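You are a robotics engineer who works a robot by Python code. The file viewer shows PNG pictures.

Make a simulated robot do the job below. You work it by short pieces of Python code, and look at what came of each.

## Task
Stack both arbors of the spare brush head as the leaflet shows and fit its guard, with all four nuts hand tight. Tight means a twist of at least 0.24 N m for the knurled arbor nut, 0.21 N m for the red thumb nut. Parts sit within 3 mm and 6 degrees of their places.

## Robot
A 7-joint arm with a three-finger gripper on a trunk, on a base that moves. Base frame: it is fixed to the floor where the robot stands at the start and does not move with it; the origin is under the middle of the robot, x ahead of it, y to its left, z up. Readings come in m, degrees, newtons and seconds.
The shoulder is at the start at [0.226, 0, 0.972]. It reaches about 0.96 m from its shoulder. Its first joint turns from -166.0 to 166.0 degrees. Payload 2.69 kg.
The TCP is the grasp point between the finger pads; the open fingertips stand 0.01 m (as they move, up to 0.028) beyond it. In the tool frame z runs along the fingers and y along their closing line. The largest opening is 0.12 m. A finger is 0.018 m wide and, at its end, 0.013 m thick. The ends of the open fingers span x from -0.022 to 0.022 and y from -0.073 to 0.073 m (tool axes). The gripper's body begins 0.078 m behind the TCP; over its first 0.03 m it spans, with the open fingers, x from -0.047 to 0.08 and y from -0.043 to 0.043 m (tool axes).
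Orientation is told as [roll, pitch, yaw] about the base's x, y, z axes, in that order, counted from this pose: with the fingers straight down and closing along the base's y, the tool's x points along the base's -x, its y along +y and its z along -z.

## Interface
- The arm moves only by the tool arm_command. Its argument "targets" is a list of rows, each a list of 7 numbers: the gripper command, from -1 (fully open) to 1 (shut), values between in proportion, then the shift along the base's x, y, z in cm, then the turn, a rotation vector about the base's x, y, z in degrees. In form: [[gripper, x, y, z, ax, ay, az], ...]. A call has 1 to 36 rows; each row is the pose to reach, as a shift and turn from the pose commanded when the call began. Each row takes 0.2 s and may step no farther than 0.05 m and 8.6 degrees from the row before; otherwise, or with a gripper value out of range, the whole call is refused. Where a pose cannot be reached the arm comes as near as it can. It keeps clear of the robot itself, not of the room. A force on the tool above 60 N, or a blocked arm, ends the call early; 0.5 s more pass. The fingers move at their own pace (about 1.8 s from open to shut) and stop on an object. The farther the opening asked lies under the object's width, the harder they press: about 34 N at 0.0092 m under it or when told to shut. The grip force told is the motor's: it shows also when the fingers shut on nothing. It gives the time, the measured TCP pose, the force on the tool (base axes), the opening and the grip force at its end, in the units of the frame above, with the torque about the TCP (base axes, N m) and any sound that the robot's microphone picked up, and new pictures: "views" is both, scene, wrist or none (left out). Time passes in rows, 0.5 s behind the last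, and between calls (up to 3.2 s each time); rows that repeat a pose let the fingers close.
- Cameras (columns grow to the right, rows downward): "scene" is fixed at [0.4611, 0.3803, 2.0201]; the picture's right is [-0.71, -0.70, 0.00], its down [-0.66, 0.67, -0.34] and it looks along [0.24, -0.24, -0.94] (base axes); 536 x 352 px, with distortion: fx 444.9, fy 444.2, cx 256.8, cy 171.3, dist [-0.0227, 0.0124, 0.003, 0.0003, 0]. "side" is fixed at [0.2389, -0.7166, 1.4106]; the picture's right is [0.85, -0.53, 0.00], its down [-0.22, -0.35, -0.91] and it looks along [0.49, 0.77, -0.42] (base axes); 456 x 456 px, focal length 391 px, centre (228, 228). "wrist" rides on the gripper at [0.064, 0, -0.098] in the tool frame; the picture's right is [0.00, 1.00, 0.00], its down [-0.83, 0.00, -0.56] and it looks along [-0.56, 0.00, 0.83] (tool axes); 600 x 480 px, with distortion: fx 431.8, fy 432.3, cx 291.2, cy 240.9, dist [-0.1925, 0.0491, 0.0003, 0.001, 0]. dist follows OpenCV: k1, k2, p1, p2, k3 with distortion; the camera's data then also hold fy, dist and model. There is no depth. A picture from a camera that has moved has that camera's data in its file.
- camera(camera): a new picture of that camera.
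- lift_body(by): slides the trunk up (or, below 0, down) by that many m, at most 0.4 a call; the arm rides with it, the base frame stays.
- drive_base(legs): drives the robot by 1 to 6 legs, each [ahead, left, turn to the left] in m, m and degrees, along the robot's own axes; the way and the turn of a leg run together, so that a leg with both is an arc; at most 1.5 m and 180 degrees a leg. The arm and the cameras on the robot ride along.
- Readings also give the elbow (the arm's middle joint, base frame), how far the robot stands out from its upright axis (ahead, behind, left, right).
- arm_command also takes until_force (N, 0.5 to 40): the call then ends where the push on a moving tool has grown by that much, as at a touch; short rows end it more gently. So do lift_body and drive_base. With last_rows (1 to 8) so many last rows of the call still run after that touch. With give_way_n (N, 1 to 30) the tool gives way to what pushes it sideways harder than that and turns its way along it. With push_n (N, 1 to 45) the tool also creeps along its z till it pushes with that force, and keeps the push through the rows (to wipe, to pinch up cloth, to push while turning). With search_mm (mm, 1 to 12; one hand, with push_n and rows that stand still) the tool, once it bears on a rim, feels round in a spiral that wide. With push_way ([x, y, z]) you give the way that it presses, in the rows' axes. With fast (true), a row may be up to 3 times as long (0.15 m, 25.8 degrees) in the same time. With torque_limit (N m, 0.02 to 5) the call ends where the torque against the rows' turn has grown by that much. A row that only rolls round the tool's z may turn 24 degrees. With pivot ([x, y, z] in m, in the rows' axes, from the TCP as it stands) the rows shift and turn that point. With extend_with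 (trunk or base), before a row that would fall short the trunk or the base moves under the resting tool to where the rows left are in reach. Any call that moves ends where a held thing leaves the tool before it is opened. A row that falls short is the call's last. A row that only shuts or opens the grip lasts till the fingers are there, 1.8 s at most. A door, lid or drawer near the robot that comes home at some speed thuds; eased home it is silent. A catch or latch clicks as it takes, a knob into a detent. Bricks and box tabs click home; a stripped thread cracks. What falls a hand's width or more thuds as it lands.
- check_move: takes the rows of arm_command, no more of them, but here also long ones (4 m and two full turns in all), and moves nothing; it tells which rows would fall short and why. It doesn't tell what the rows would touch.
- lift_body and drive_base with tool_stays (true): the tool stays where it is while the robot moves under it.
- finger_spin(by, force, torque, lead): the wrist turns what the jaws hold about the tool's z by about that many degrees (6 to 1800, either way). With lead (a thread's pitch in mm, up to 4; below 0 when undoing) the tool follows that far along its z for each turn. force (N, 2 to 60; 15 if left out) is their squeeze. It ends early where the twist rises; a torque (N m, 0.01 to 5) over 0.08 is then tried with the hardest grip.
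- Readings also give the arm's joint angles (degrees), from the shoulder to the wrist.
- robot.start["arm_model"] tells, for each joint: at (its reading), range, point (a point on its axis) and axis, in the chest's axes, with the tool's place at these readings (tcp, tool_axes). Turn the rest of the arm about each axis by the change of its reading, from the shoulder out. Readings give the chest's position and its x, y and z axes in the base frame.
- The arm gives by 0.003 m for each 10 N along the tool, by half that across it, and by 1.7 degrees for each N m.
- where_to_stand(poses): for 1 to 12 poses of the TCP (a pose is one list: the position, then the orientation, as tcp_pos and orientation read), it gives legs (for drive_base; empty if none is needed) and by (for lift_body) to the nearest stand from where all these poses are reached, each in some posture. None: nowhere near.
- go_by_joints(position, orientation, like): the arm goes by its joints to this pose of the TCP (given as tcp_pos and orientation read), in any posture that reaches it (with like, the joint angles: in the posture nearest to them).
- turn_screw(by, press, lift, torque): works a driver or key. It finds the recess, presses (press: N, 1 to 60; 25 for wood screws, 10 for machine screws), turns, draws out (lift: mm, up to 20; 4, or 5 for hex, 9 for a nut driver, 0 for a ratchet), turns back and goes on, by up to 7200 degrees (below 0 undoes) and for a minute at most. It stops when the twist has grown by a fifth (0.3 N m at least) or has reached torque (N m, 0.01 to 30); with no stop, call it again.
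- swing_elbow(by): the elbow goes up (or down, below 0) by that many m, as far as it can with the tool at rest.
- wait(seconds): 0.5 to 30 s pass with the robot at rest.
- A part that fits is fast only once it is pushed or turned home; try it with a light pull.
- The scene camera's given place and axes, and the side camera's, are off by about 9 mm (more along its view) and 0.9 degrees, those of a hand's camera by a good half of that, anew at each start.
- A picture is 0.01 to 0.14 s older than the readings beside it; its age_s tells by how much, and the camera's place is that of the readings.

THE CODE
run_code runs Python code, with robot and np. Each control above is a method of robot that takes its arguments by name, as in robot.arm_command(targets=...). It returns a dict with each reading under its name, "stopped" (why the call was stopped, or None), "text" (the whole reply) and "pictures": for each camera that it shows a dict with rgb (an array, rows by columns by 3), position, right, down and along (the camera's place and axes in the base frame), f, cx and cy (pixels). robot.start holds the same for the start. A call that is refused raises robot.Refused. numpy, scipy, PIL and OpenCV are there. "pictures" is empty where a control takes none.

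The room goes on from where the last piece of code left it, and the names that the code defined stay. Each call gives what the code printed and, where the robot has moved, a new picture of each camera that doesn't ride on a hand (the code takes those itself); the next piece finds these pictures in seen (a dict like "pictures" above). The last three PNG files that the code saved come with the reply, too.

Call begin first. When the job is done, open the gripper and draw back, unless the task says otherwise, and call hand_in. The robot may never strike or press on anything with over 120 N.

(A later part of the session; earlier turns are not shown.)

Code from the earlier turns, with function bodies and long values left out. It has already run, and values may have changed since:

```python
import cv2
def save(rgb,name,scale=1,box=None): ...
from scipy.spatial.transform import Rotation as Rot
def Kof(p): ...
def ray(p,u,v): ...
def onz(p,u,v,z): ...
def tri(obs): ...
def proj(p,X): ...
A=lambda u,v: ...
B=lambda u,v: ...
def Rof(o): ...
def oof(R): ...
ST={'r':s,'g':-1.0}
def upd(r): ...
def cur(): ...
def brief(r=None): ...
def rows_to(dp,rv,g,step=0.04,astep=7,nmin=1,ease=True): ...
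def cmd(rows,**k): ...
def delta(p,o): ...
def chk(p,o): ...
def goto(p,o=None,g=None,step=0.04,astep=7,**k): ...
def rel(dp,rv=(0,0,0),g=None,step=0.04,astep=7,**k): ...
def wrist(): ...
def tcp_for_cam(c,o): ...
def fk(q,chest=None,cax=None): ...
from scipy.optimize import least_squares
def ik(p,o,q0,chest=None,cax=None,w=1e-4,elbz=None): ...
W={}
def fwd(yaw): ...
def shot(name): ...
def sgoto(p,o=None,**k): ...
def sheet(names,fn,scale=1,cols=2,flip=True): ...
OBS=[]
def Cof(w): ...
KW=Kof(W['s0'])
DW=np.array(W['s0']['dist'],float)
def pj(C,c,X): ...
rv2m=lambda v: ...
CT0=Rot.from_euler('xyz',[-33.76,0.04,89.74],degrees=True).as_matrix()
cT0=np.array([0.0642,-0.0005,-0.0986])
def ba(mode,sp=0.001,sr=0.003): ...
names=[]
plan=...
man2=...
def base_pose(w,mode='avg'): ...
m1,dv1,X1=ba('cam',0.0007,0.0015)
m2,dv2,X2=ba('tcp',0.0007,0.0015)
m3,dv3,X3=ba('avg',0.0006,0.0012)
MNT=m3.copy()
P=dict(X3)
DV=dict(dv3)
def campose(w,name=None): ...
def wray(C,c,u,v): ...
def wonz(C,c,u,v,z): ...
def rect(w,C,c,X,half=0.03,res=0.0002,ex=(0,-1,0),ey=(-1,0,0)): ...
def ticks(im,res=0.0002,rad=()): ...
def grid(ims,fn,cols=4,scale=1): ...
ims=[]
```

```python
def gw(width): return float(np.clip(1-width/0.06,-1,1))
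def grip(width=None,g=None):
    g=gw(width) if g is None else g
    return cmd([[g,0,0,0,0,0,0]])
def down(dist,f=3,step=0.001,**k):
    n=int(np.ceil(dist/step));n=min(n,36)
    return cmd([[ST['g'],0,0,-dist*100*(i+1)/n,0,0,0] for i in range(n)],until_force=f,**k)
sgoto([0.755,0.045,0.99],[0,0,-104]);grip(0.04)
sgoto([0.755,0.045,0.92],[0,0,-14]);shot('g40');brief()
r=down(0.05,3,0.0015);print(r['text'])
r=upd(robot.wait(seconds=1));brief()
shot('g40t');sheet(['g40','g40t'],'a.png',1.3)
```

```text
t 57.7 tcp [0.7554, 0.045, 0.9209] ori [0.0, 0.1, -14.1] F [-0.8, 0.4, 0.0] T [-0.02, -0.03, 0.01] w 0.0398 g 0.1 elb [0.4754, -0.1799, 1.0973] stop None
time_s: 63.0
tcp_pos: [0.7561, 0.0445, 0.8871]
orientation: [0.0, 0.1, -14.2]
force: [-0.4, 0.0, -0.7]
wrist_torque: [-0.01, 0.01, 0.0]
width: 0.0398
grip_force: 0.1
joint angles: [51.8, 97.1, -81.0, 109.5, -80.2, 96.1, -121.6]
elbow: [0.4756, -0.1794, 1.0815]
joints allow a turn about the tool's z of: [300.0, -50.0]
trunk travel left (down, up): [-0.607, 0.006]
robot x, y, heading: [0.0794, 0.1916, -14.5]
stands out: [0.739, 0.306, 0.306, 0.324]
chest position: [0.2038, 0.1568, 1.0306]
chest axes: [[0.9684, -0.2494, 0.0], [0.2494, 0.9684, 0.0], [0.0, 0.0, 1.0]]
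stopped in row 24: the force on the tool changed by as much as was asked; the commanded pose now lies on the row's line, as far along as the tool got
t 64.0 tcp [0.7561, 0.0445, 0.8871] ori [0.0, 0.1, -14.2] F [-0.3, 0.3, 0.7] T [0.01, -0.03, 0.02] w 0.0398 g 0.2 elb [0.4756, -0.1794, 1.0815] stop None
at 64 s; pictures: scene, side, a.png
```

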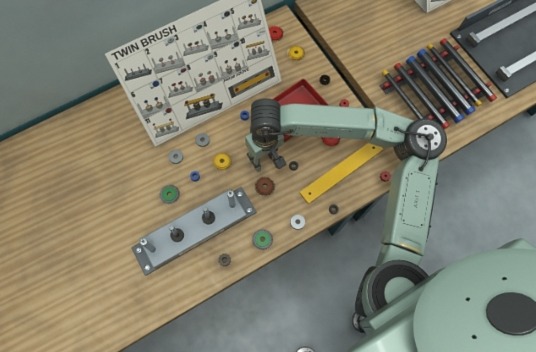

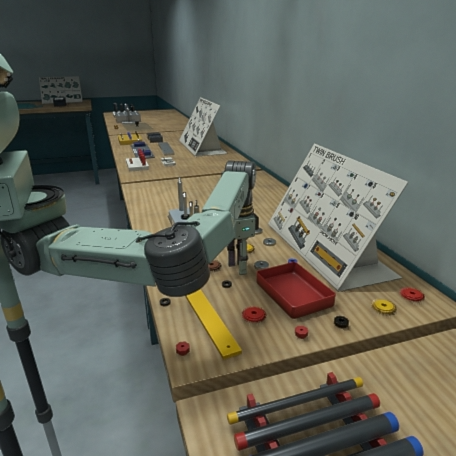

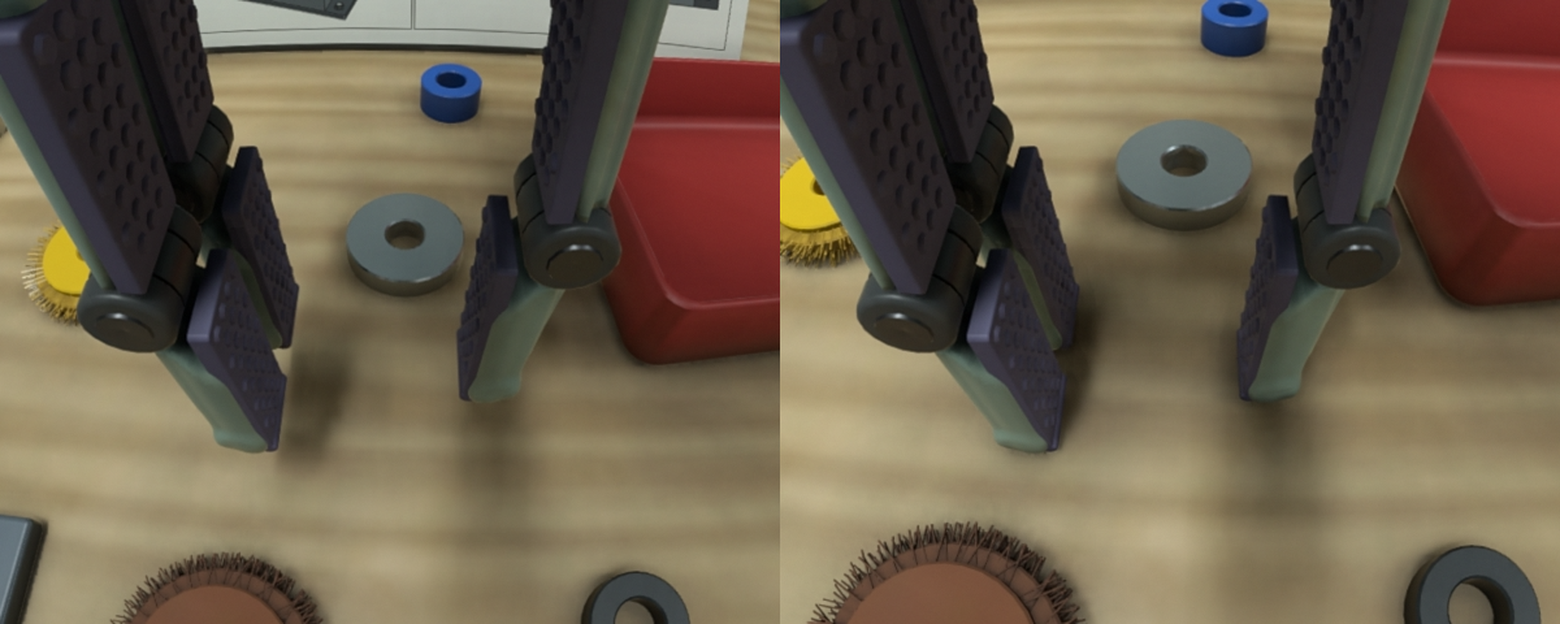

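```python
def still(n=4):
    return cmd([[ST['g'],0,0,0,0,0,0]]*n)
def step(dp,n=1,hold=3,**k):
    g=ST['g'];dp=np.array(dp,float)*100
    return cmd([[g,*(dp*(i+1)/n),0,0,0] for i in range(n)]+[[g,*dp,0,0,0]]*hold,**k)
def zF():
    r=ST['r'];return r['tcp_pos'][2],round(fk(r['joint angles'])[0][2],4),r['force']
for i in range(3):
    step([0,0,-0.0007]);print(zF())
step([0,0,0.012])
for wd in [0.026,0.052,0.066]:
    grip(wd);still(2);print('w',ST['r']['width'],zF())
    r=down(0.018,3,0.0007);print(r['stopped'],zF())
    for i in range(2):
        step([0,0,-0.0008]);print(zF())
    shot('g%d'%(wd*1000))
    step([0,0,0.010])
sheet(['g26','g52','g66'],'a.png',1.3)
```

```text
(0.8871, np.float64(0.889), [-0.5, -0.2, 2.1])
(0.8871, np.float64(0.8894), [-1.4, -1.6, 5.9])
(0.8871, np.float64(0.8894), [-1.6, -1.5, 6.0])
w 0.0254 (0.8969, np.float64(0.8981), [-0.1, -0.2, 0.7])
stopped in row 17: the force on the tool changed by as much as was asked; the commanded pose now lies on the row's line, as far along as the tool got (0.8893, np.float64(0.8889), [-0.2, 0.8, 0.7])
(0.8892, np.float64(0.8889), [0.4, 0.1, 3.2])
(0.8892, np.float64(0.8889), [0.5, 0.1, 2.3])
w 0.0518 (0.8965, np.float64(0.8973), [-0.7, -0.7, -0.3])
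stopped in row 16: the force on the tool changed by as much as was asked; the commanded pose now lies on the row's line, as far along as the tool got (0.8876, np.float64(0.8883), [-0.5, -0.1, -0.4])
(0.8876, np.float64(0.8884), [-0.3, 1.0, 1.8])
(0.8876, np.float64(0.8884), [0.8, 0.4, 2.8])
w 0.0655 (0.8965, np.float64(0.8971), [-0.1, -0.2, 0.6])
stopped in row 17: the force on the tool changed by as much as was asked; the commanded pose now lies on the row's line, as far along as the tool got (0.8864, np.float64(0.887), [0.5, -1.1, -0.1])
(0.8864, np.float64(0.8864), [-0.2, -0.7, 2.8])
(0.8864, np.float64(0.8864), [0.6, 0.4, 2.4])
at 93 s; pictures: scene, side, a.png
```

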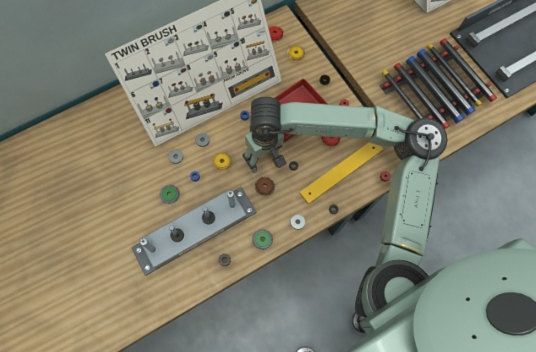

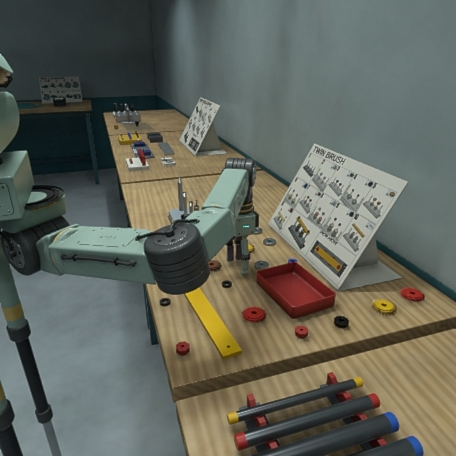

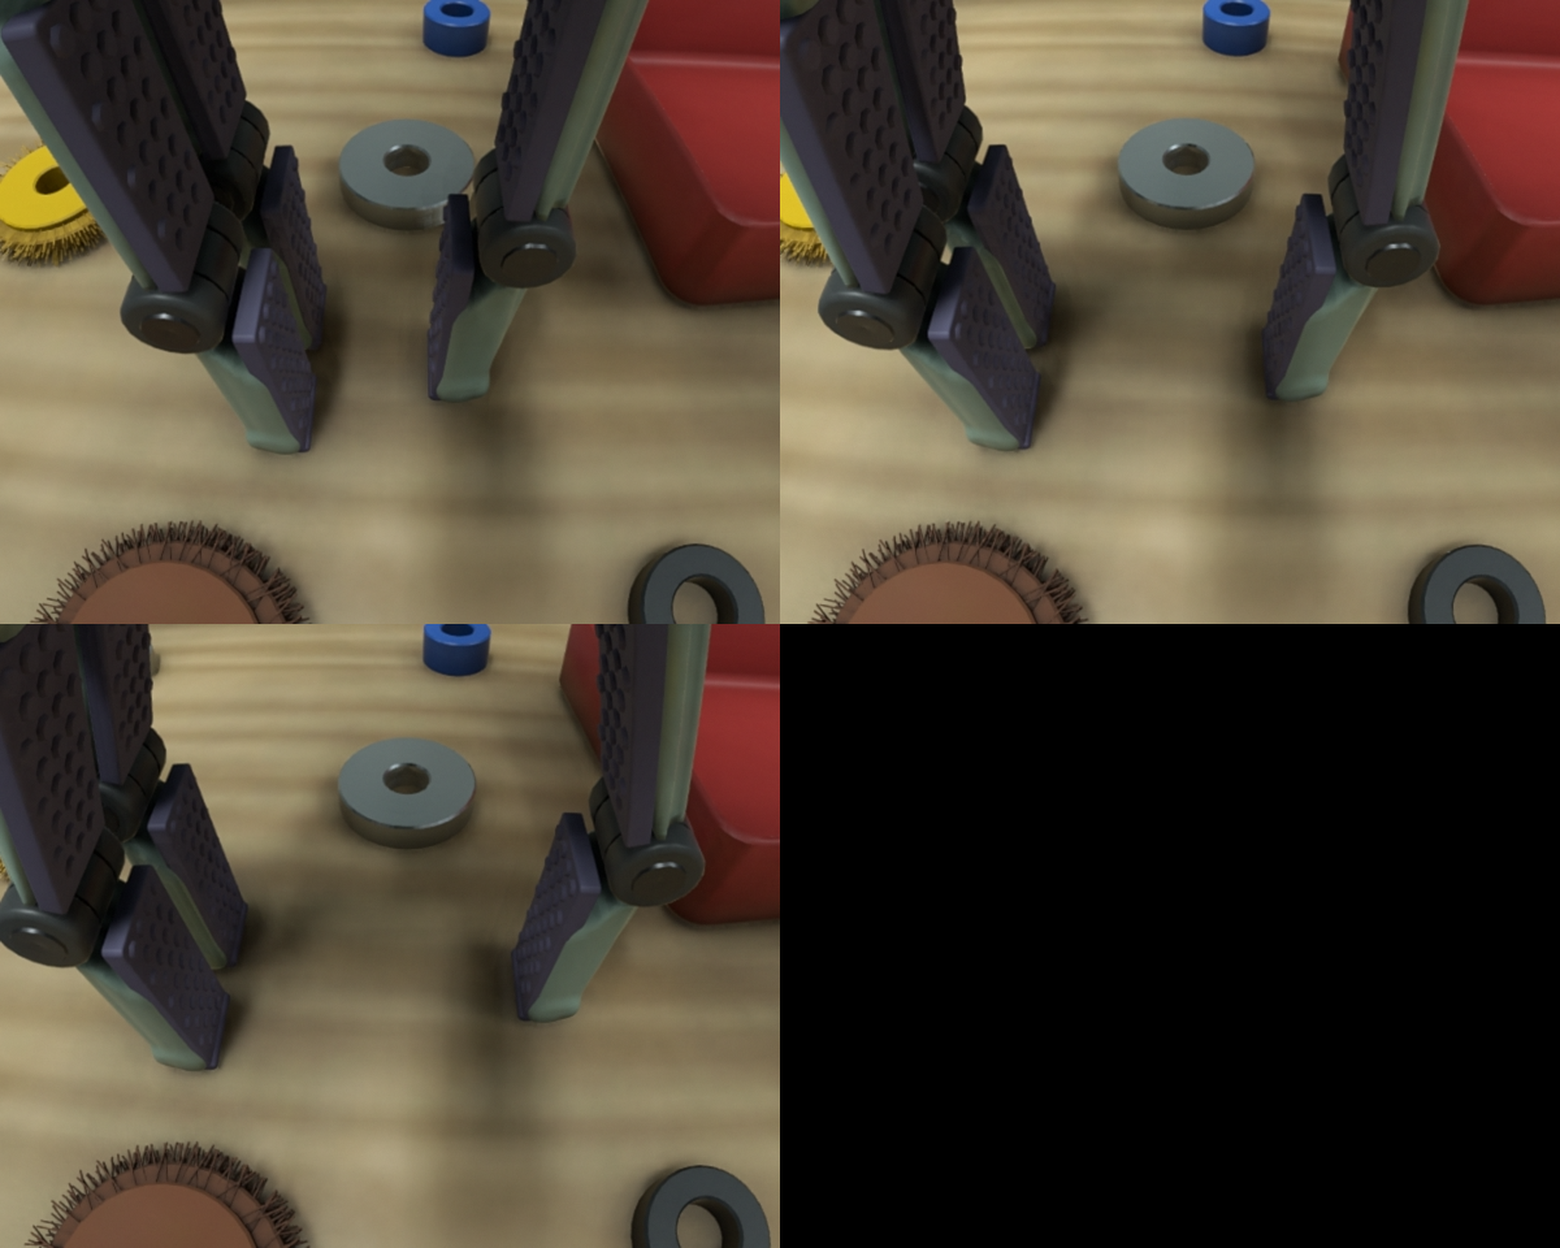

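```python
import time
rel([0,0,0.08])
from scipy.ndimage import map_coordinates,gaussian_filter
def prep(w):
    if 'im' not in w: w['im']=np.sqrt(np.asarray(w['rgb'],np.float32)+4)*10
    return w['im']
def samp(w,uv):
    im=prep(w);uv=uv.astype(np.float32)
    return cv2.remap(im,uv[...,0],uv[...,1],cv2.INTER_CUBIC,borderMode=cv2.BORDER_REPLICATE)
def findc(w,C,c,X,radii,search=0.003,ex=np.array([1.,0,0]),ey=np.array([0,1.,0]),freescale=False,arcs=None):
    """centre of concentric circles on the plane through X; returns X', quality, scale"""
    X=np.array(X,float);res=0.0002;half=max(radii)+search+0.002
    uv=pj(C,c,X)[0]
    if ((X-c)@C)[2]<0.03 or not(6<uv[0]<594 and 6<uv[1]<474) or np.hypot(*((X-c)@C)[:2])/((X-c)@C)[2]>1.1: return None
    n=int(2*half/res)|1;g=(np.arange(n)-(n-1)/2)*res;a,b=np.meshgrid(g,g)
    im=samp(w,pj(C,c,X+a.reshape(-1,1)*ex+b.reshape(-1,1)*ey).reshape(n,n,2))
    im=cv2.GaussianBlur(im,(0,0),1.3)
    gx=cv2.Sobel(im,cv2.CV_32F,1,0)/8;gy=cv2.Sobel(im,cv2.CV_32F,0,1)/8
    th=np.linspace(0,2*np.pi,72,endpoint=False);cs,sn=np.cos(th),np.sin(th);m=(n-1)//2;k=int(search/res)
    S=np.zeros((2*k+1,2*k+1))
    for r_ in radii:
        for c_,s_ in zip(cs,sn):
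            i=m+int(round(r_*s_/res));j=m+int(round(r_*c_/res))
            v=np.linalg.norm(gx[i-k:i+k+1,j-k:j+k+1]*c_+gy[i-k:i+k+1,j-k:j+k+1]*s_,axis=2)
            S+=np.minimum(v,5)**0.7
    i,j=np.unravel_index(S.argmax(),S.shape);cx,cy=(j-k)*res,(i-k)*res;rad=np.array(radii,float)
    for win in (0.0009,0.0006):
        E=[];t=np.arange(-win,win+1e-9,0.00005)
        for ri,r_ in enumerate(rad):
            xs=(cx+np.outer(cs,r_+t))/res+m;ys=(cy+np.outer(sn,r_+t))/res+m
            G=np.linalg.norm(cv2.remap(gx,xs.astype(np.float32),ys.astype(np.float32),cv2.INTER_CUBIC)*cs[:,None,None]+cv2.remap(gy,xs.astype(np.float32),ys.astype(np.float32),cv2.INTER_CUBIC)*sn[:,None,None],axis=2)
            am=G.argmax(1);gm=G.max(1)
            for q in range(72):
                if 0<am[q]<len(t)-1 and gm[q]>0.8: E.append((ri,cx+cs[q]*(r_+t[am[q]]),cy+sn[q]*(r_+t[am[q]]),min(gm[q],4)/4))
        if len(E)<20: return None
        E=np.array(E);ri=E[:,0].astype(int)
        f=lambda x:np.r_[(np.hypot(E[:,1]-x[0],E[:,2]-x[1])-x[2:][ri])*np.sqrt(E[:,3])/0.00012,(x[2:]-np.array(radii))/0.0002]
        r=least_squares(f,np.r_[cx,cy,rad],loss='cauchy',x_scale=1e-4);cx,cy=r.x[:2];rad=r.x[2:]
    d=np.abs(np.hypot(E[:,1]-cx,E[:,2]-cy)-rad[ri])
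    return X+cx*ex+cy*ey,float((d<0.00022).sum()/(72*len(radii))),rad
RAD={}
for k in P:
    if k[0]=='w': RAD[k]=[0.00665,0.0197]
    elif k[:3] in('gre','yel','red','bro'): RAD[k]=[0.00665,0.0197]
    elif k[:2]=='bl': RAD[k]=[0.00665,0.0129]
    elif k[:3]=='nut': RAD[k]=[0.0064]
    elif k[:2]=='tn': RAD[k]=[0.0033]
    elif k in('gL','gR'): RAD[k]=[0.0038]
    elif k[:3]=='arb': RAD[k]=[0.0052]
t0=time.time();AUTO=[];stat={}
for n in DV:
    C,c=campose(W[n],n)
    for k in RAD:
        if not any(o[0]==n and o[1]==k for o in OBS): continue
        f=findc(W[n],C,c,P[k],RAD[k],0.0012)
        if f is None: continue
        stat.setdefault(k,[]).append((n,round(f[1],2),((f[0]-P[k])[:2]*1000).round(1).tolist(),(f[2]*1000).round(2).tolist()))
        if f[1]>0.6: AUTO.append((n,k,*pj(C,c,f[0])[0]))
print(time.time()-t0)
for k in ['w1','w4','greenA','yelA','blueA','blk1','nutA','arbL','arbR','tn1','gL']: print(k,stat[k])
```

```text
3.1742796897888184
w1 [('s0', 0.46, [-0.6, -0.1], [6.25, 20.1]), ('s1', 0.44, [-0.9, -0.1], [6.62, 20.15]), ('s2', 0.46, [-0.3, 0.5], [6.17, 20.06]), ('s3', 0.56, [-0.2, 0.5], [6.43, 20.03]), ('s4', 0.61, [0.2, 0.1], [6.86, 19.83]), ('s6', 0.79, [-0.2, -0.3], [6.75, 19.47]), ('s7', 0.61, [0.1, 0.1], [6.85, 19.85])]
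w4 [('s0', 0.65, [-1.0, 0.4], [6.64, 19.5]), ('s3', 0.42, [-0.0, 0.4], [6.19, 19.4]), ('s4', 0.33, [0.9, 0.8], [6.26, 20.02]), ('s5', 0.44, [0.4, -0.2], [6.43, 19.55]), ('t0', 0.59, [0.0, -0.4], [6.63, 19.67]), ('t1', 0.53, [-0.2, 0.0], [6.29, 19.51]), ('t2', 0.98, [-0.1, -0.1], [6.79, 19.3])]
greenA [('s0', 0.62, [0.0, -0.0], [6.08, 19.44]), ('s1', 0.51, [-0.4, 0.1], [6.21, 19.36]), ('s2', 0.53, [0.0, 0.2], [6.26, 19.4]), ('s3', 0.57, [-0.0, 0.2], [6.48, 20.18]), ('s4', 0.89, [0.3, -0.0], [6.84, 20.14]), ('s5', 0.97, [-0.0, -0.1], [6.77, 18.96]), ('s6', 0.45, [-0.5, 0.2], [6.72, 19.63]), ('s7', 0.53, [0.0, 0.5], [6.26, 19.46])]
yelA [('d0', 0.84, [-0.3, 0.5], [6.21, 19.49]), ('s0', 0.72, [-0.4, -0.2], [6.23, 19.63]), ('s1', 0.74, [-0.4, -0.0], [6.23, 19.57]), ('s2', 0.78, [0.2, 0.1], [6.19, 19.63]), ('s3', 0.74, [0.5, 0.1], [6.15, 19.62]), ('s4', 0.78, [0.6, 0.1], [6.26, 19.43]), ('s5', 0.92, [0.4, 0.1], [6.36, 19.29]), ('s7', 0.79, [0.0, -0.2], [6.44, 19.39])]
blueA [('d0', 0.75, [-0.4, 0.4], [6.03, 12.82]), ('s0', 0.65, [-0.4, -0.0], [6.05, 12.73]), ('s1', 0.79, [-0.5, -0.1], [6.13, 12.79]), ('s2', 0.69, [-0.0, 0.2], [5.92, 12.73]), ('s3', 0.83, [0.2, 0.2], [6.18, 12.8]), ('s4', 0.84, [0.3, -0.0], [6.48, 12.87]), ('s5', 0.78, [0.3, -0.2], [6.7, 12.42]), ('s6', 0.91, [0.1, -0.5], [6.74, 12.35]), ('s7', 0.8, [0.0, 0.0], [6.41, 12.86])]
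blk1 [('d0', 0.69, [0.1, -0.3], [6.49, 12.64]), ('s2', 0.44, [0.1, -0.1], [6.0, 12.87]), ('s3', 0.42, [0.1, -0.9], [5.8, 12.88]), ('s4', 0.43, [0.6, -0.6], [5.97, 12.96]), ('t0', 0.66, [0.2, -0.9], [6.52, 12.67]), ('t1', 0.61, [0.1, 0.3], [6.52, 12.64]), ('t2', 0.61, [0.1, -0.5], [6.44, 12.75]), ('t3', 0.65, [-0.1, -0.2], [6.58, 12.75])]
nutA [('s0', 0.76, [-0.6, 0.3], [6.95]), ('s1', 0.89, [-0.7, -0.1], [6.82]), ('s2', 0.68, [-0.2, -0.3], [6.29]), ('s3', 0.76, [-0.5, -0.3], [6.15]), ('s4', 0.64, [-0.4, -0.3], [5.83]), ('s5', 0.76, [-0.8, -0.0], [5.73]), ('s6', 0.65, [-0.6, 0.1], [5.87]), ('s7', 0.58, [-0.5, 0.3], [6.07])]
arbL [('s0', 0.76, [1.3, 1.0], [5.0]), ('s1', 0.78, [0.7, 1.7], [4.91]), ('s2', 1.0, [0.7, 0.2], [4.95]), ('s3', 0.65, [-0.2, -0.4], [4.95]), ('s4', 0.79, [-0.7, 0.2], [4.95]), ('s5', 0.83, [-1.3, 0.9], [4.94]), ('s6', 0.69, [-0.8, 1.8], [4.7]), ('s7', 0.26, [-0.1, 1.4], [5.45])]
arbR [('s0', 0.82, [0.7, 0.0], [4.94]), ('s1', 0.83, [0.3, 0.6], [4.94]), ('s2', 0.88, [0.4, -0.4], [4.99]), ('s3', 0.82, [-0.1, -1.0], [5.22]), ('s4', 0.54, [-0.7, -0.4], [4.94]), ('s5', 0.67, [-0.8, -0.0], [5.13]), ('s6', 0.81, [-0.8, 0.5], [4.95]), ('s7', 0.62, [-0.2, 1.1], [4.98])]
tn1 [('t1', 0.9, [0.2, 0.2], [3.1]), ('t2', 0.72, [0.5, -1.2], [2.74]), ('t3', 0.54, [0.2, -0.4], [2.88]), ('t4', 0.81, [0.1, -0.0], [2.8]), ('t5', 1.0, [0.5, -0.5], [2.8])]
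gL [('t0', 1.0, [0.2, -0.2], [3.58]), ('t1', 0.89, [0.1, 0.5], [3.52]), ('t2', 1.0, [-0.0, 0.2], [3.66])]
at 94 s; pictures: scene, side
```

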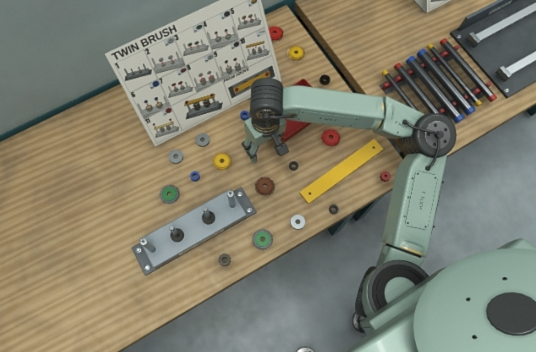

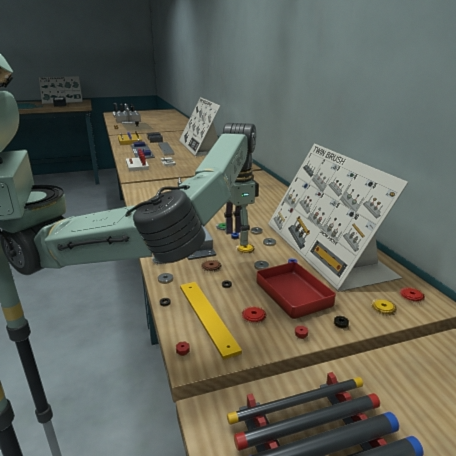

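```python
def prep(w):
    if 'im2' not in w: w['im2']=np.asarray(w['rgb'],np.float32)*0.6
    return w['im2']
MAN=list(OBS)
for k in RAD:
    if k[0]=='w' or k[:3] in('gre','yel','red','bro'): RAD[k]=[0.0065,0.0195]
    if k[:2]=='bl': RAD[k]=[0.0065,0.0127]
    if k[:3]=='arb': RAD[k]=[0.005]
    if k[:2]=='tn': RAD[k]=[0.003]
    if k in('gL','gR'): RAD[k]=[0.0036]
for it in range(2):
    new=[];stat={}
    for (n,k,u,v) in MAN:
        C,c=campose(W[n],n)
        f=findc(W[n],C,c,P[k],RAD[k],0.0016) if k in RAD else None
        if f is not None:
            stat.setdefault(k,[]).append((n,round(f[1],2),((f[0]-P[k])[:2]*1000).round(1).tolist(),(f[2]*1000).round(2).tolist()))
        if f is not None and f[1]>0.5: new.append((n,k,*pj(C,c,f[0])[0]))
        elif k[:3]!='arb': new.append((n,k,u,v))
    OBS=new
    import io,contextlib
    buf=io.StringIO()
    with contextlib.redirect_stdout(buf): MNT,DV,P=ba('avg',0.0005,0.001)
    print(buf.getvalue().split('\n')[0])
for k in ['w1','w4','greenA','blueA','arbL','arbR']: print(k,stat[k])
for k in P: print(k,P[k].round(4))
print(np.linalg.norm(P['gL']-P['gR']),np.linalg.norm(P['postL']-P['postR']),np.linalg.norm(P['arbL']-P['arbR']))
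# side views of the head in its own plane
uh=P['postL']-P['postR'];uh[2]=0;uh/=np.linalg.norm(uh);print(np.degrees(np.arctan2(uh[1],uh[0])))
ims=[]
for n,k in [('s0','arbR'),('s5','arbL'),('s5','postR')]:
    C,c=campose(W[n],n);X=P[k].copy();X[2]=0.96
    im=rect(W[n],C,c,X,0.07,0.0002,ex=-uh,ey=(0,0,-1))[:,175:525].copy()
    for z in np.arange(0.89,1.031,0.01):
        y=int(349.5-(z-0.96)/0.0002);cv2.line(im,(100,y),(250,y),(255,0,255),1);cv2.putText(im,'%.2f'%z,(0,y+5),0,0.5,(0,0,0),1)
    ims.append(im)
grid(ims,'a.png',3,1.4)
```

```text
avg cost 34.463011123483255 rms px 0.23550908271197257 mount [-6.47 -3.37  6.06] [-0.4   0.12 -0.48]
avg cost 35.35398367705854 rms px 0.2399695873100977 mount [-6.46 -3.29  5.97] [-0.39  0.12 -0.48]
w1 [('s0', 0.52, [-0.4, 0.0], [6.35, 20.01]), ('s1', 0.51, [0.2, -0.1], [6.75, 19.51]), ('s2', 0.49, [-0.2, 0.1], [6.29, 19.97]), ('s3', 0.54, [-0.3, 0.1], [6.39, 19.87]), ('s4', 0.57, [0.0, 0.1], [6.91, 19.64]), ('s6', 0.79, [-0.2, -0.2], [6.81, 19.36]), ('s7', 0.62, [0.2, 0.1], [6.88, 19.83])]
w4 [('s0', 0.65, [0.1, 0.1], [6.74, 19.41]), ('s3', 0.46, [0.1, 0.1], [6.39, 19.26]), ('s4', 0.42, [0.7, 0.4], [5.9, 20.0]), ('s5', 0.47, [-0.1, -0.2], [6.59, 19.46]), ('t0', 0.58, [0.0, -0.1], [6.75, 19.55]), ('t1', 0.6, [-0.2, 0.1], [6.55, 19.4]), ('t2', 0.98, [0.1, -0.2], [6.85, 19.28])]
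greenA [('s0', 0.63, [-0.0, -0.1], [6.26, 19.38]), ('s1', 0.58, [-0.3, 0.0], [6.32, 19.4]), ('s2', 0.52, [-0.0, -0.0], [6.35, 19.43]), ('s3', 0.53, [0.1, -0.0], [6.41, 19.4]), ('s4', 0.9, [0.1, -0.0], [6.88, 20.1]), ('s5', 0.99, [-0.1, 0.0], [6.85, 18.93]), ('s6', 0.42, [-0.6, 0.1], [6.56, 19.57]), ('s7', 0.57, [0.0, 0.3], [6.4, 19.43])]
blueA [('s0', 0.66, [-0.1, -0.0], [6.23, 12.75]), ('s1', 0.76, [-0.1, 0.0], [6.27, 12.8]), ('s2', 0.67, [0.1, -0.2], [6.14, 12.77]), ('s3', 0.82, [0.0, 0.1], [6.29, 12.81]), ('s4', 0.84, [-0.0, -0.1], [6.6, 12.84]), ('s5', 0.83, [0.1, 0.0], [6.79, 12.37]), ('s6', 0.96, [0.0, -0.2], [6.81, 12.3]), ('s7', 0.74, [0.1, 0.2], [6.56, 12.84]), ('d0', 0.77, [-0.1, 0.2], [6.23, 12.84])]
arbL [('s0', 0.79, [0.2, 0.0], [4.94]), ('s1', 0.81, [-0.2, -0.0], [4.88]), ('s2', 1.0, [-0.0, 0.0], [4.9]), ('s3', 0.67, [-0.0, 0.0], [4.92]), ('s4', 0.81, [0.2, -0.1], [4.9]), ('s5', 0.85, [-0.2, 0.1], [4.91]), ('s6', 0.81, [-0.0, 0.0], [4.73]), ('s7', 0.67, [-0.1, 0.5], [4.84])]
arbR [('s0', 0.82, [0.1, -0.0], [4.9]), ('s1', 0.82, [-0.2, 0.1], [4.89]), ('s2', 0.88, [0.0, -0.0], [4.97]), ('s3', 0.81, [0.1, -0.1], [5.09]), ('s4', 0.57, [0.1, 0.1], [4.92]), ('s5', 0.67, [-0.0, 0.0], [5.11]), ('s6', 0.79, [-0.1, -0.2], [4.92]), ('s7', 0.64, [-0.0, 0.1], [4.93])]
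arbL [0.7562 0.3558 0.9916]
arbR [0.7334 0.2686 0.9915]
bLB [0.808  0.4511 0.8726]
bRB [0.7314 0.1596 0.872 ]
bRF [0.6811 0.1729 0.8726]
blk1 [ 0.6845 -0.0037  0.8711]
blk2 [0.523  0.0115 0.8709]
blueA [0.8543 0.2116 0.8763]
blueB [ 0.8912 -0.0162  0.8759]
brown [0.6988 0.096  0.8724]
gL [0.5973 0.0258 0.8731]
gR [ 0.5617 -0.2015  0.873 ]
greenA [0.8654 0.295  0.8724]
greenB [0.6006 0.2046 0.8727]
nutA [0.6313 0.3116 0.8767]
nutB [ 0.8054 -0.2684  0.8776]
postL [0.7738 0.4235 1.0204]
postR [0.7156 0.201  1.0205]
redA [ 0.6686 -0.1409  0.8727]
redB [ 1.0313 -0.287   0.8716]
tn1 [ 0.7113 -0.2471  0.8794]
tn2 [ 0.4841 -0.1573  0.8792]
w1 [0.9357 0.2096 0.8714]
w2 [0.9208 0.1222 0.8714]
w3 [0.8143 0.0229 0.8716]
w4 [0.5673 0.1055 0.8721]
yelA [0.8344 0.1282 0.8725]
yelB [ 0.9329 -0.2793  0.8729]
0.23012340305376436 0.22995023234307255 0.09008057129110505
75.3337524873416
at 94 s; pictures: a.png
```

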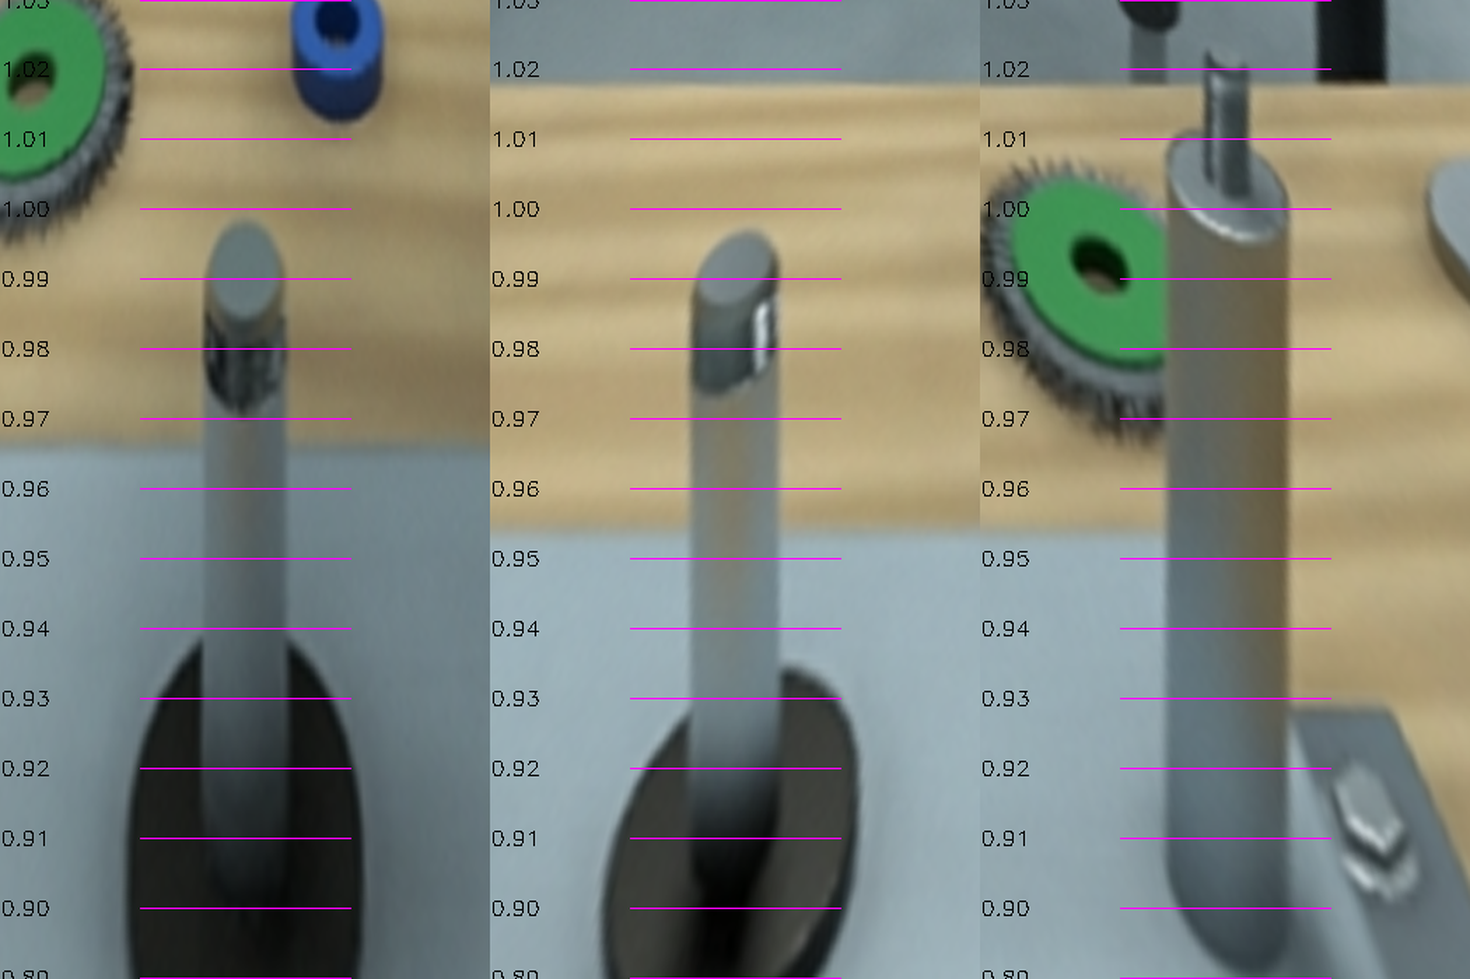

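```python
CT=CT0@rv2m(MNT[3:]);cT=cT0+CT0@MNT[:3]   # camera in the tool frame
print(cT)
ZT=0.8635
def ztouch(wd): return float(np.interp(wd,[0.0,0.026,0.040,0.052,0.066,0.08],[0.889,0.889,0.8886,0.888,0.8866,0.8845]))
def toolpose(w):
    C,c=campose(w);R=C@CT.T;return R,c-R@cT
def segd(a,b,x):
    t=np.clip((x-a)@(b-a)/((b-a)@(b-a)),0,1);return np.linalg.norm(a+t*(b-a)-x)
def clear(p,o):
    q,e,pp=ik(p,o,np.array(ST['r']['joint angles']))
    d=min(min(segd(pp[1],pp[3],P[k])-0.06,np.linalg.norm(pp[3]-P[k])-0.08,segd(pp[3],pp[5],P[k])-0.05) for k in('postR','postL'))
    return round(d,3),q.round(0),round(e,4),pp[3].round(3)
def yawnow(): return ST['r']['orientation'][2]
def travel(xy,yaw,z=1.065,zend=None,g=None):
    p,_=cur()
    if p[2]<z-0.004: sgoto([p[0],p[1],z])
    sgoto([xy[0],xy[1],z],[0,0,yaw],g=g)
    if zend is not None: sgoto([xy[0],xy[1],zend],[0,0,yaw])
def overlay(w,C,c,items,fn,box=None,scale=2):
    im=cv2.resize(np.asarray(w['rgb']),None,fx=scale,fy=scale,interpolation=cv2.INTER_CUBIC)
    th=np.linspace(0,2*np.pi,48,endpoint=False)
    for X,rs,col in items:
        for r_ in rs:
            for u,v in pj(C,c,np.array(X)+r_*np.stack([np.cos(th),np.sin(th),0*th],1)):
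                cv2.circle(im,(int(round((u+.5)*scale-.5)),int(round((v+.5)*scale-.5))),1,col,-1)
    im=im[::-1,::-1]
    if box: im=im[box[1]*scale:box[3]*scale,box[0]*scale:box[2]*scale]
    if fn: save(im,fn)
    return np.ascontiguousarray(im)
DIA=lambda k: 0.040 if k[0]=='w' else 0.026 if k[:2]=='bl' else 0.032 if k[:3]=='nut' else 0.028 if k[:2]=='tn' else 0.050
def look_part(k,fn=None,search=0.004):
    w=shot('last');C,c=campose(w);R,t=toolpose(w)
    f=findc(w,C,c,P[k],RAD[k],search)
    d=f[0]-t
    print(k,'seen',f[0].round(4),'q',round(f[1],2),'r',(f[2]*1000).round(1),'rel tool mm',(d*1000).round(1))
    if fn: overlay(w,C,c,[(f[0],RAD[k],(255,0,255))],fn)
    return f,d
print(clear([*P['w3'][:2],0.889],[0,0,-52]))
grip(0.054)
sgoto([*P['w3'][:2],0.97],[0,0,-14]);sgoto([*P['w3'][:2],0.915],[0,0,-14])
f,d=look_part('w3','a.png');brief()
```

```text
[ 0.06359101 -0.0069563  -0.09180118]
(np.float64(0.179), array([ 47., 101., -87.,  96., -78.,  92., -92.]), np.float64(0.0), array([ 0.502, -0.159,  1.104]))
w3 seen [0.8143 0.023  0.8716] q 0.87 r [ 6.9 19.4] rel tool mm [ -1.5  -1.2 -44.6]
t 96.6 tcp [0.8159, 0.0242, 0.9159] ori [0.1, -0.4, -13.8] F [-0.1, -0.3, -0.1] T [0.02, 0.01, -0.02] w 0.0536 g 0.1 elb [0.5045, -0.1554, 1.109] stop None
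at 97 s; pictures: scene, side, a.png
```

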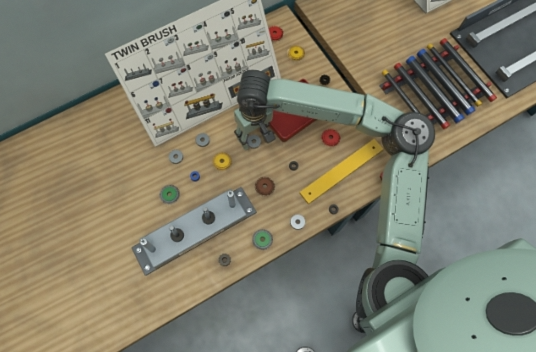

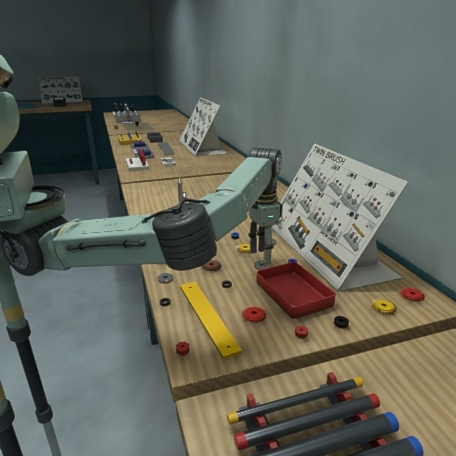

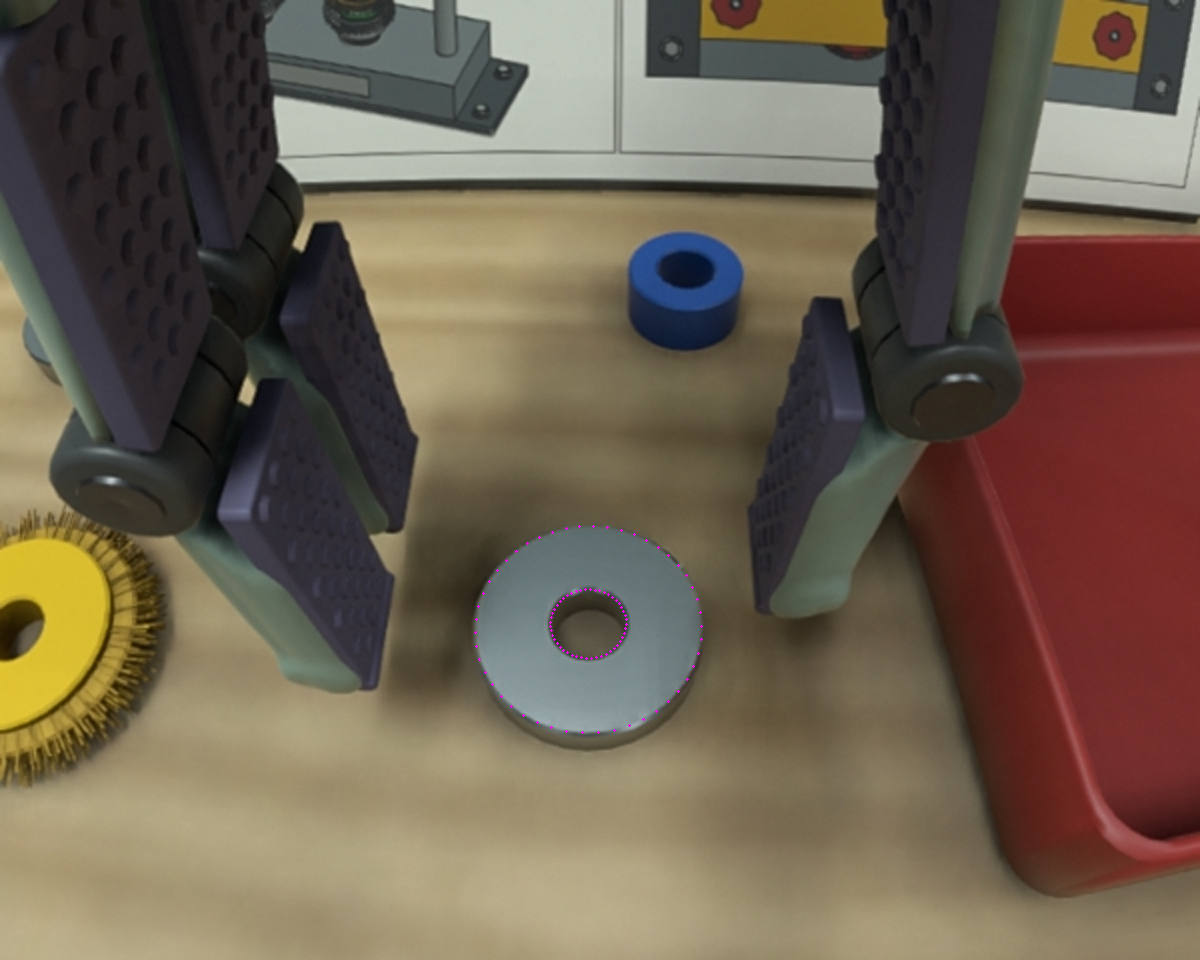

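```python
w=W['last'];C,c=campose(w)
nn=np.array([0.968,-0.25,0]);uu=np.array([0.25,0.968,0])
for x,y in [(965,440),(1040,650),(1095,810)]:
    X=wonz(C,c,599-x/2,479-y/2,0.895);print('tray rim rel',((X-P['w3'])@nn).round(3),((X-P['w3'])@uu).round(3))
sgoto([*P['w3'][:2],0.905],[0,0,-52])
f,d=look_part('w3')
def level():
    o=ST['r']['orientation'];return Rot.from_matrix(Rof([0,0,o[2]])@Rof(o).T).as_rotvec(degrees=True)
rel([d[0],d[1],0],level())
r=down(0.022,3,0.001);print(r['stopped'],zF())
step([0,0,0.0013],hold=1)
f,d=look_part('w3','a.png')
grip(0.030);still(2);brief()
f,d=look_part('w3','b.png')
```

```text
tray rim rel 0.023 -0.063
tray rim rel -0.015 -0.067
tray rim rel -0.039 -0.07
w3 seen [0.814  0.023  0.8716] q 0.67 r [ 6.9 19.3] rel tool mm [  1.6   0.9 -33.8]
stopped in row 21: the force on the tool changed by as much as was asked; the commanded pose now lies on the row's line, as far along as the tool got (0.8881, np.float64(0.8871), [0.9, -0.9, 1.1])
w3 seen [0.8147 0.0231 0.8716] q 0.84 r [ 7.  19.4] rel tool mm [ -0.1   0.1 -17. ]
t 106.2 tcp [0.8154, 0.0225, 0.8889] ori [0.0, 0.0, -52.0] F [-0.2, 0.9, 0.1] T [0.0, -0.04, 0.0] w 0.0392 g 29.8 elb [0.4984, -0.1568, 1.1125] stop None
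w3 seen [0.8146 0.0236 0.8716] q 0.62 r [ 6.6 19.8] rel tool mm [ -0.2   0.6 -16.9]
at 107 s; pictures: scene, side, a.png, b.png
```

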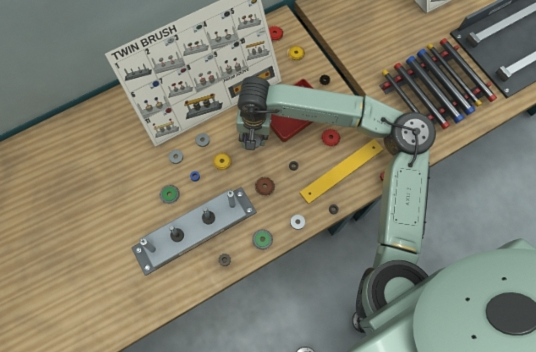

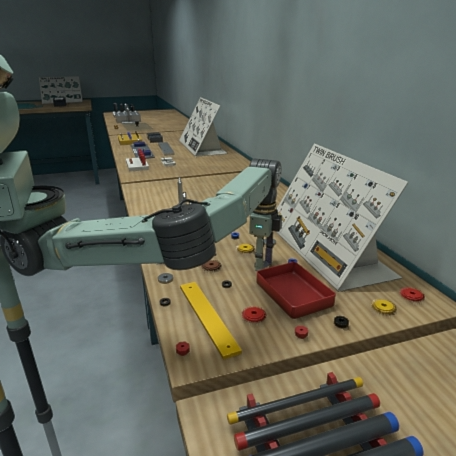

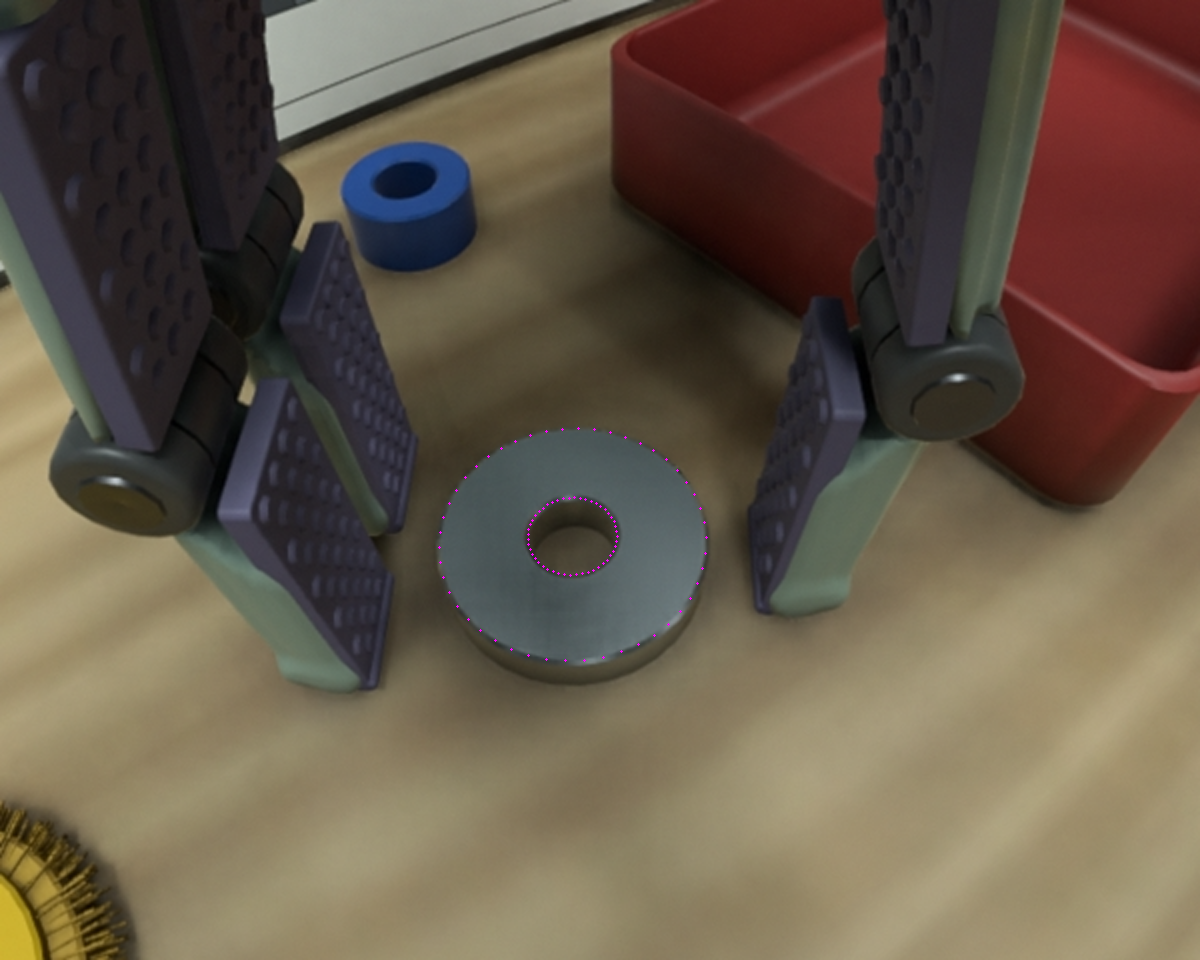

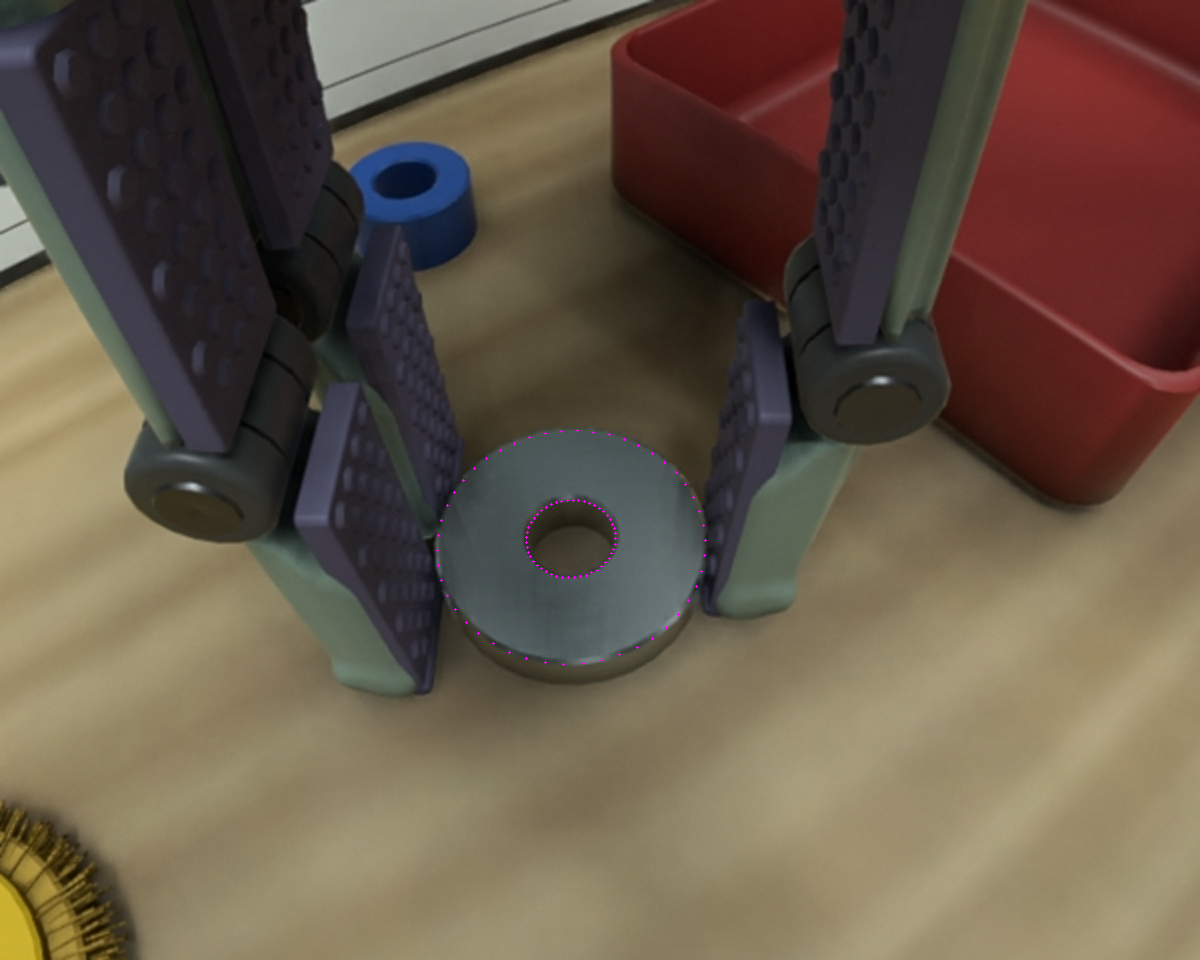

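```python
H={}
def set_held(k):
    w=W['last'];R,t=toolpose(w)
    H.clear();H.update(k=k,ztop=t[2]-P[k][2],zbot=t[2]-ZT,xy=np.zeros(2))
def held_in(w,search=0.003):
    C,c=campose(w);R,t=toolpose(w)
    f=findc(w,C,c,t+R@np.array([*H['xy'],H['ztop']]),RAD[H['k']],search,ex=R[:,0],ey=R[:,1])
    return f,R.T@(f[0]-t)
def hover_look(a,fn=None,rad=None):
    w=shot('last');C,c=campose(w);R,t=toolpose(w)
    fh,loc=held_in(w);H['xy']=loc[:2]
    fa=findc(w,C,c,P[a],rad or RAD[a],0.003)
    print('held',(loc*1000).round(1),'q',round(fh[1],2),(fh[2]*1000).round(1),'| tip vs map',((fa[0]-P[a])*1000).round(1),'q',round(fa[1],2),(fa[2]*1000).round(1))
    if fn: overlay(w,C,c,[(fh[0],RAD[H['k']],(255,0,255)),(fa[0],rad or RAD[a],(255,0,0))],fn)
    bot=t+R@np.array([*loc[:2],H['zbot']])
    return fa[0]-bot,fa[1],fh[1]
set_held('w3');print(H)
rel([0,0,0.02],step=0.01)
travel(P['arbR'][:2]+0.025*fwd(-52)[:2],-52,z=1.06)
rel([0,0,-0.004],level())
d,qa,qh=hover_look('arbR','a.png');print(d);brief()
```

```text
{'k': 'w3', 'ztop': np.float64(0.016923326907995695), 'zbot': np.float64(0.025009874765332896), 'xy': array([0., 0.])}
held [ 0.1  0.2 16.9] q 0.78 [ 7.  19.4] | tip vs map [-0.5  0.3  0. ] q 0.78 [4.9]
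[-0.01524266  0.02078084 -0.03949976]
t 111.3 tcp [0.748, 0.2482, 1.0561] ori [0.0, 0.0, -52.0] F [-0.6, -0.4, -1.3] T [0.03, -0.01, -0.03] w 0.0392 g 29.5 elb [0.5628, -0.0507, 1.198] stop None
at 111 s; pictures: scene, side, a.png
```

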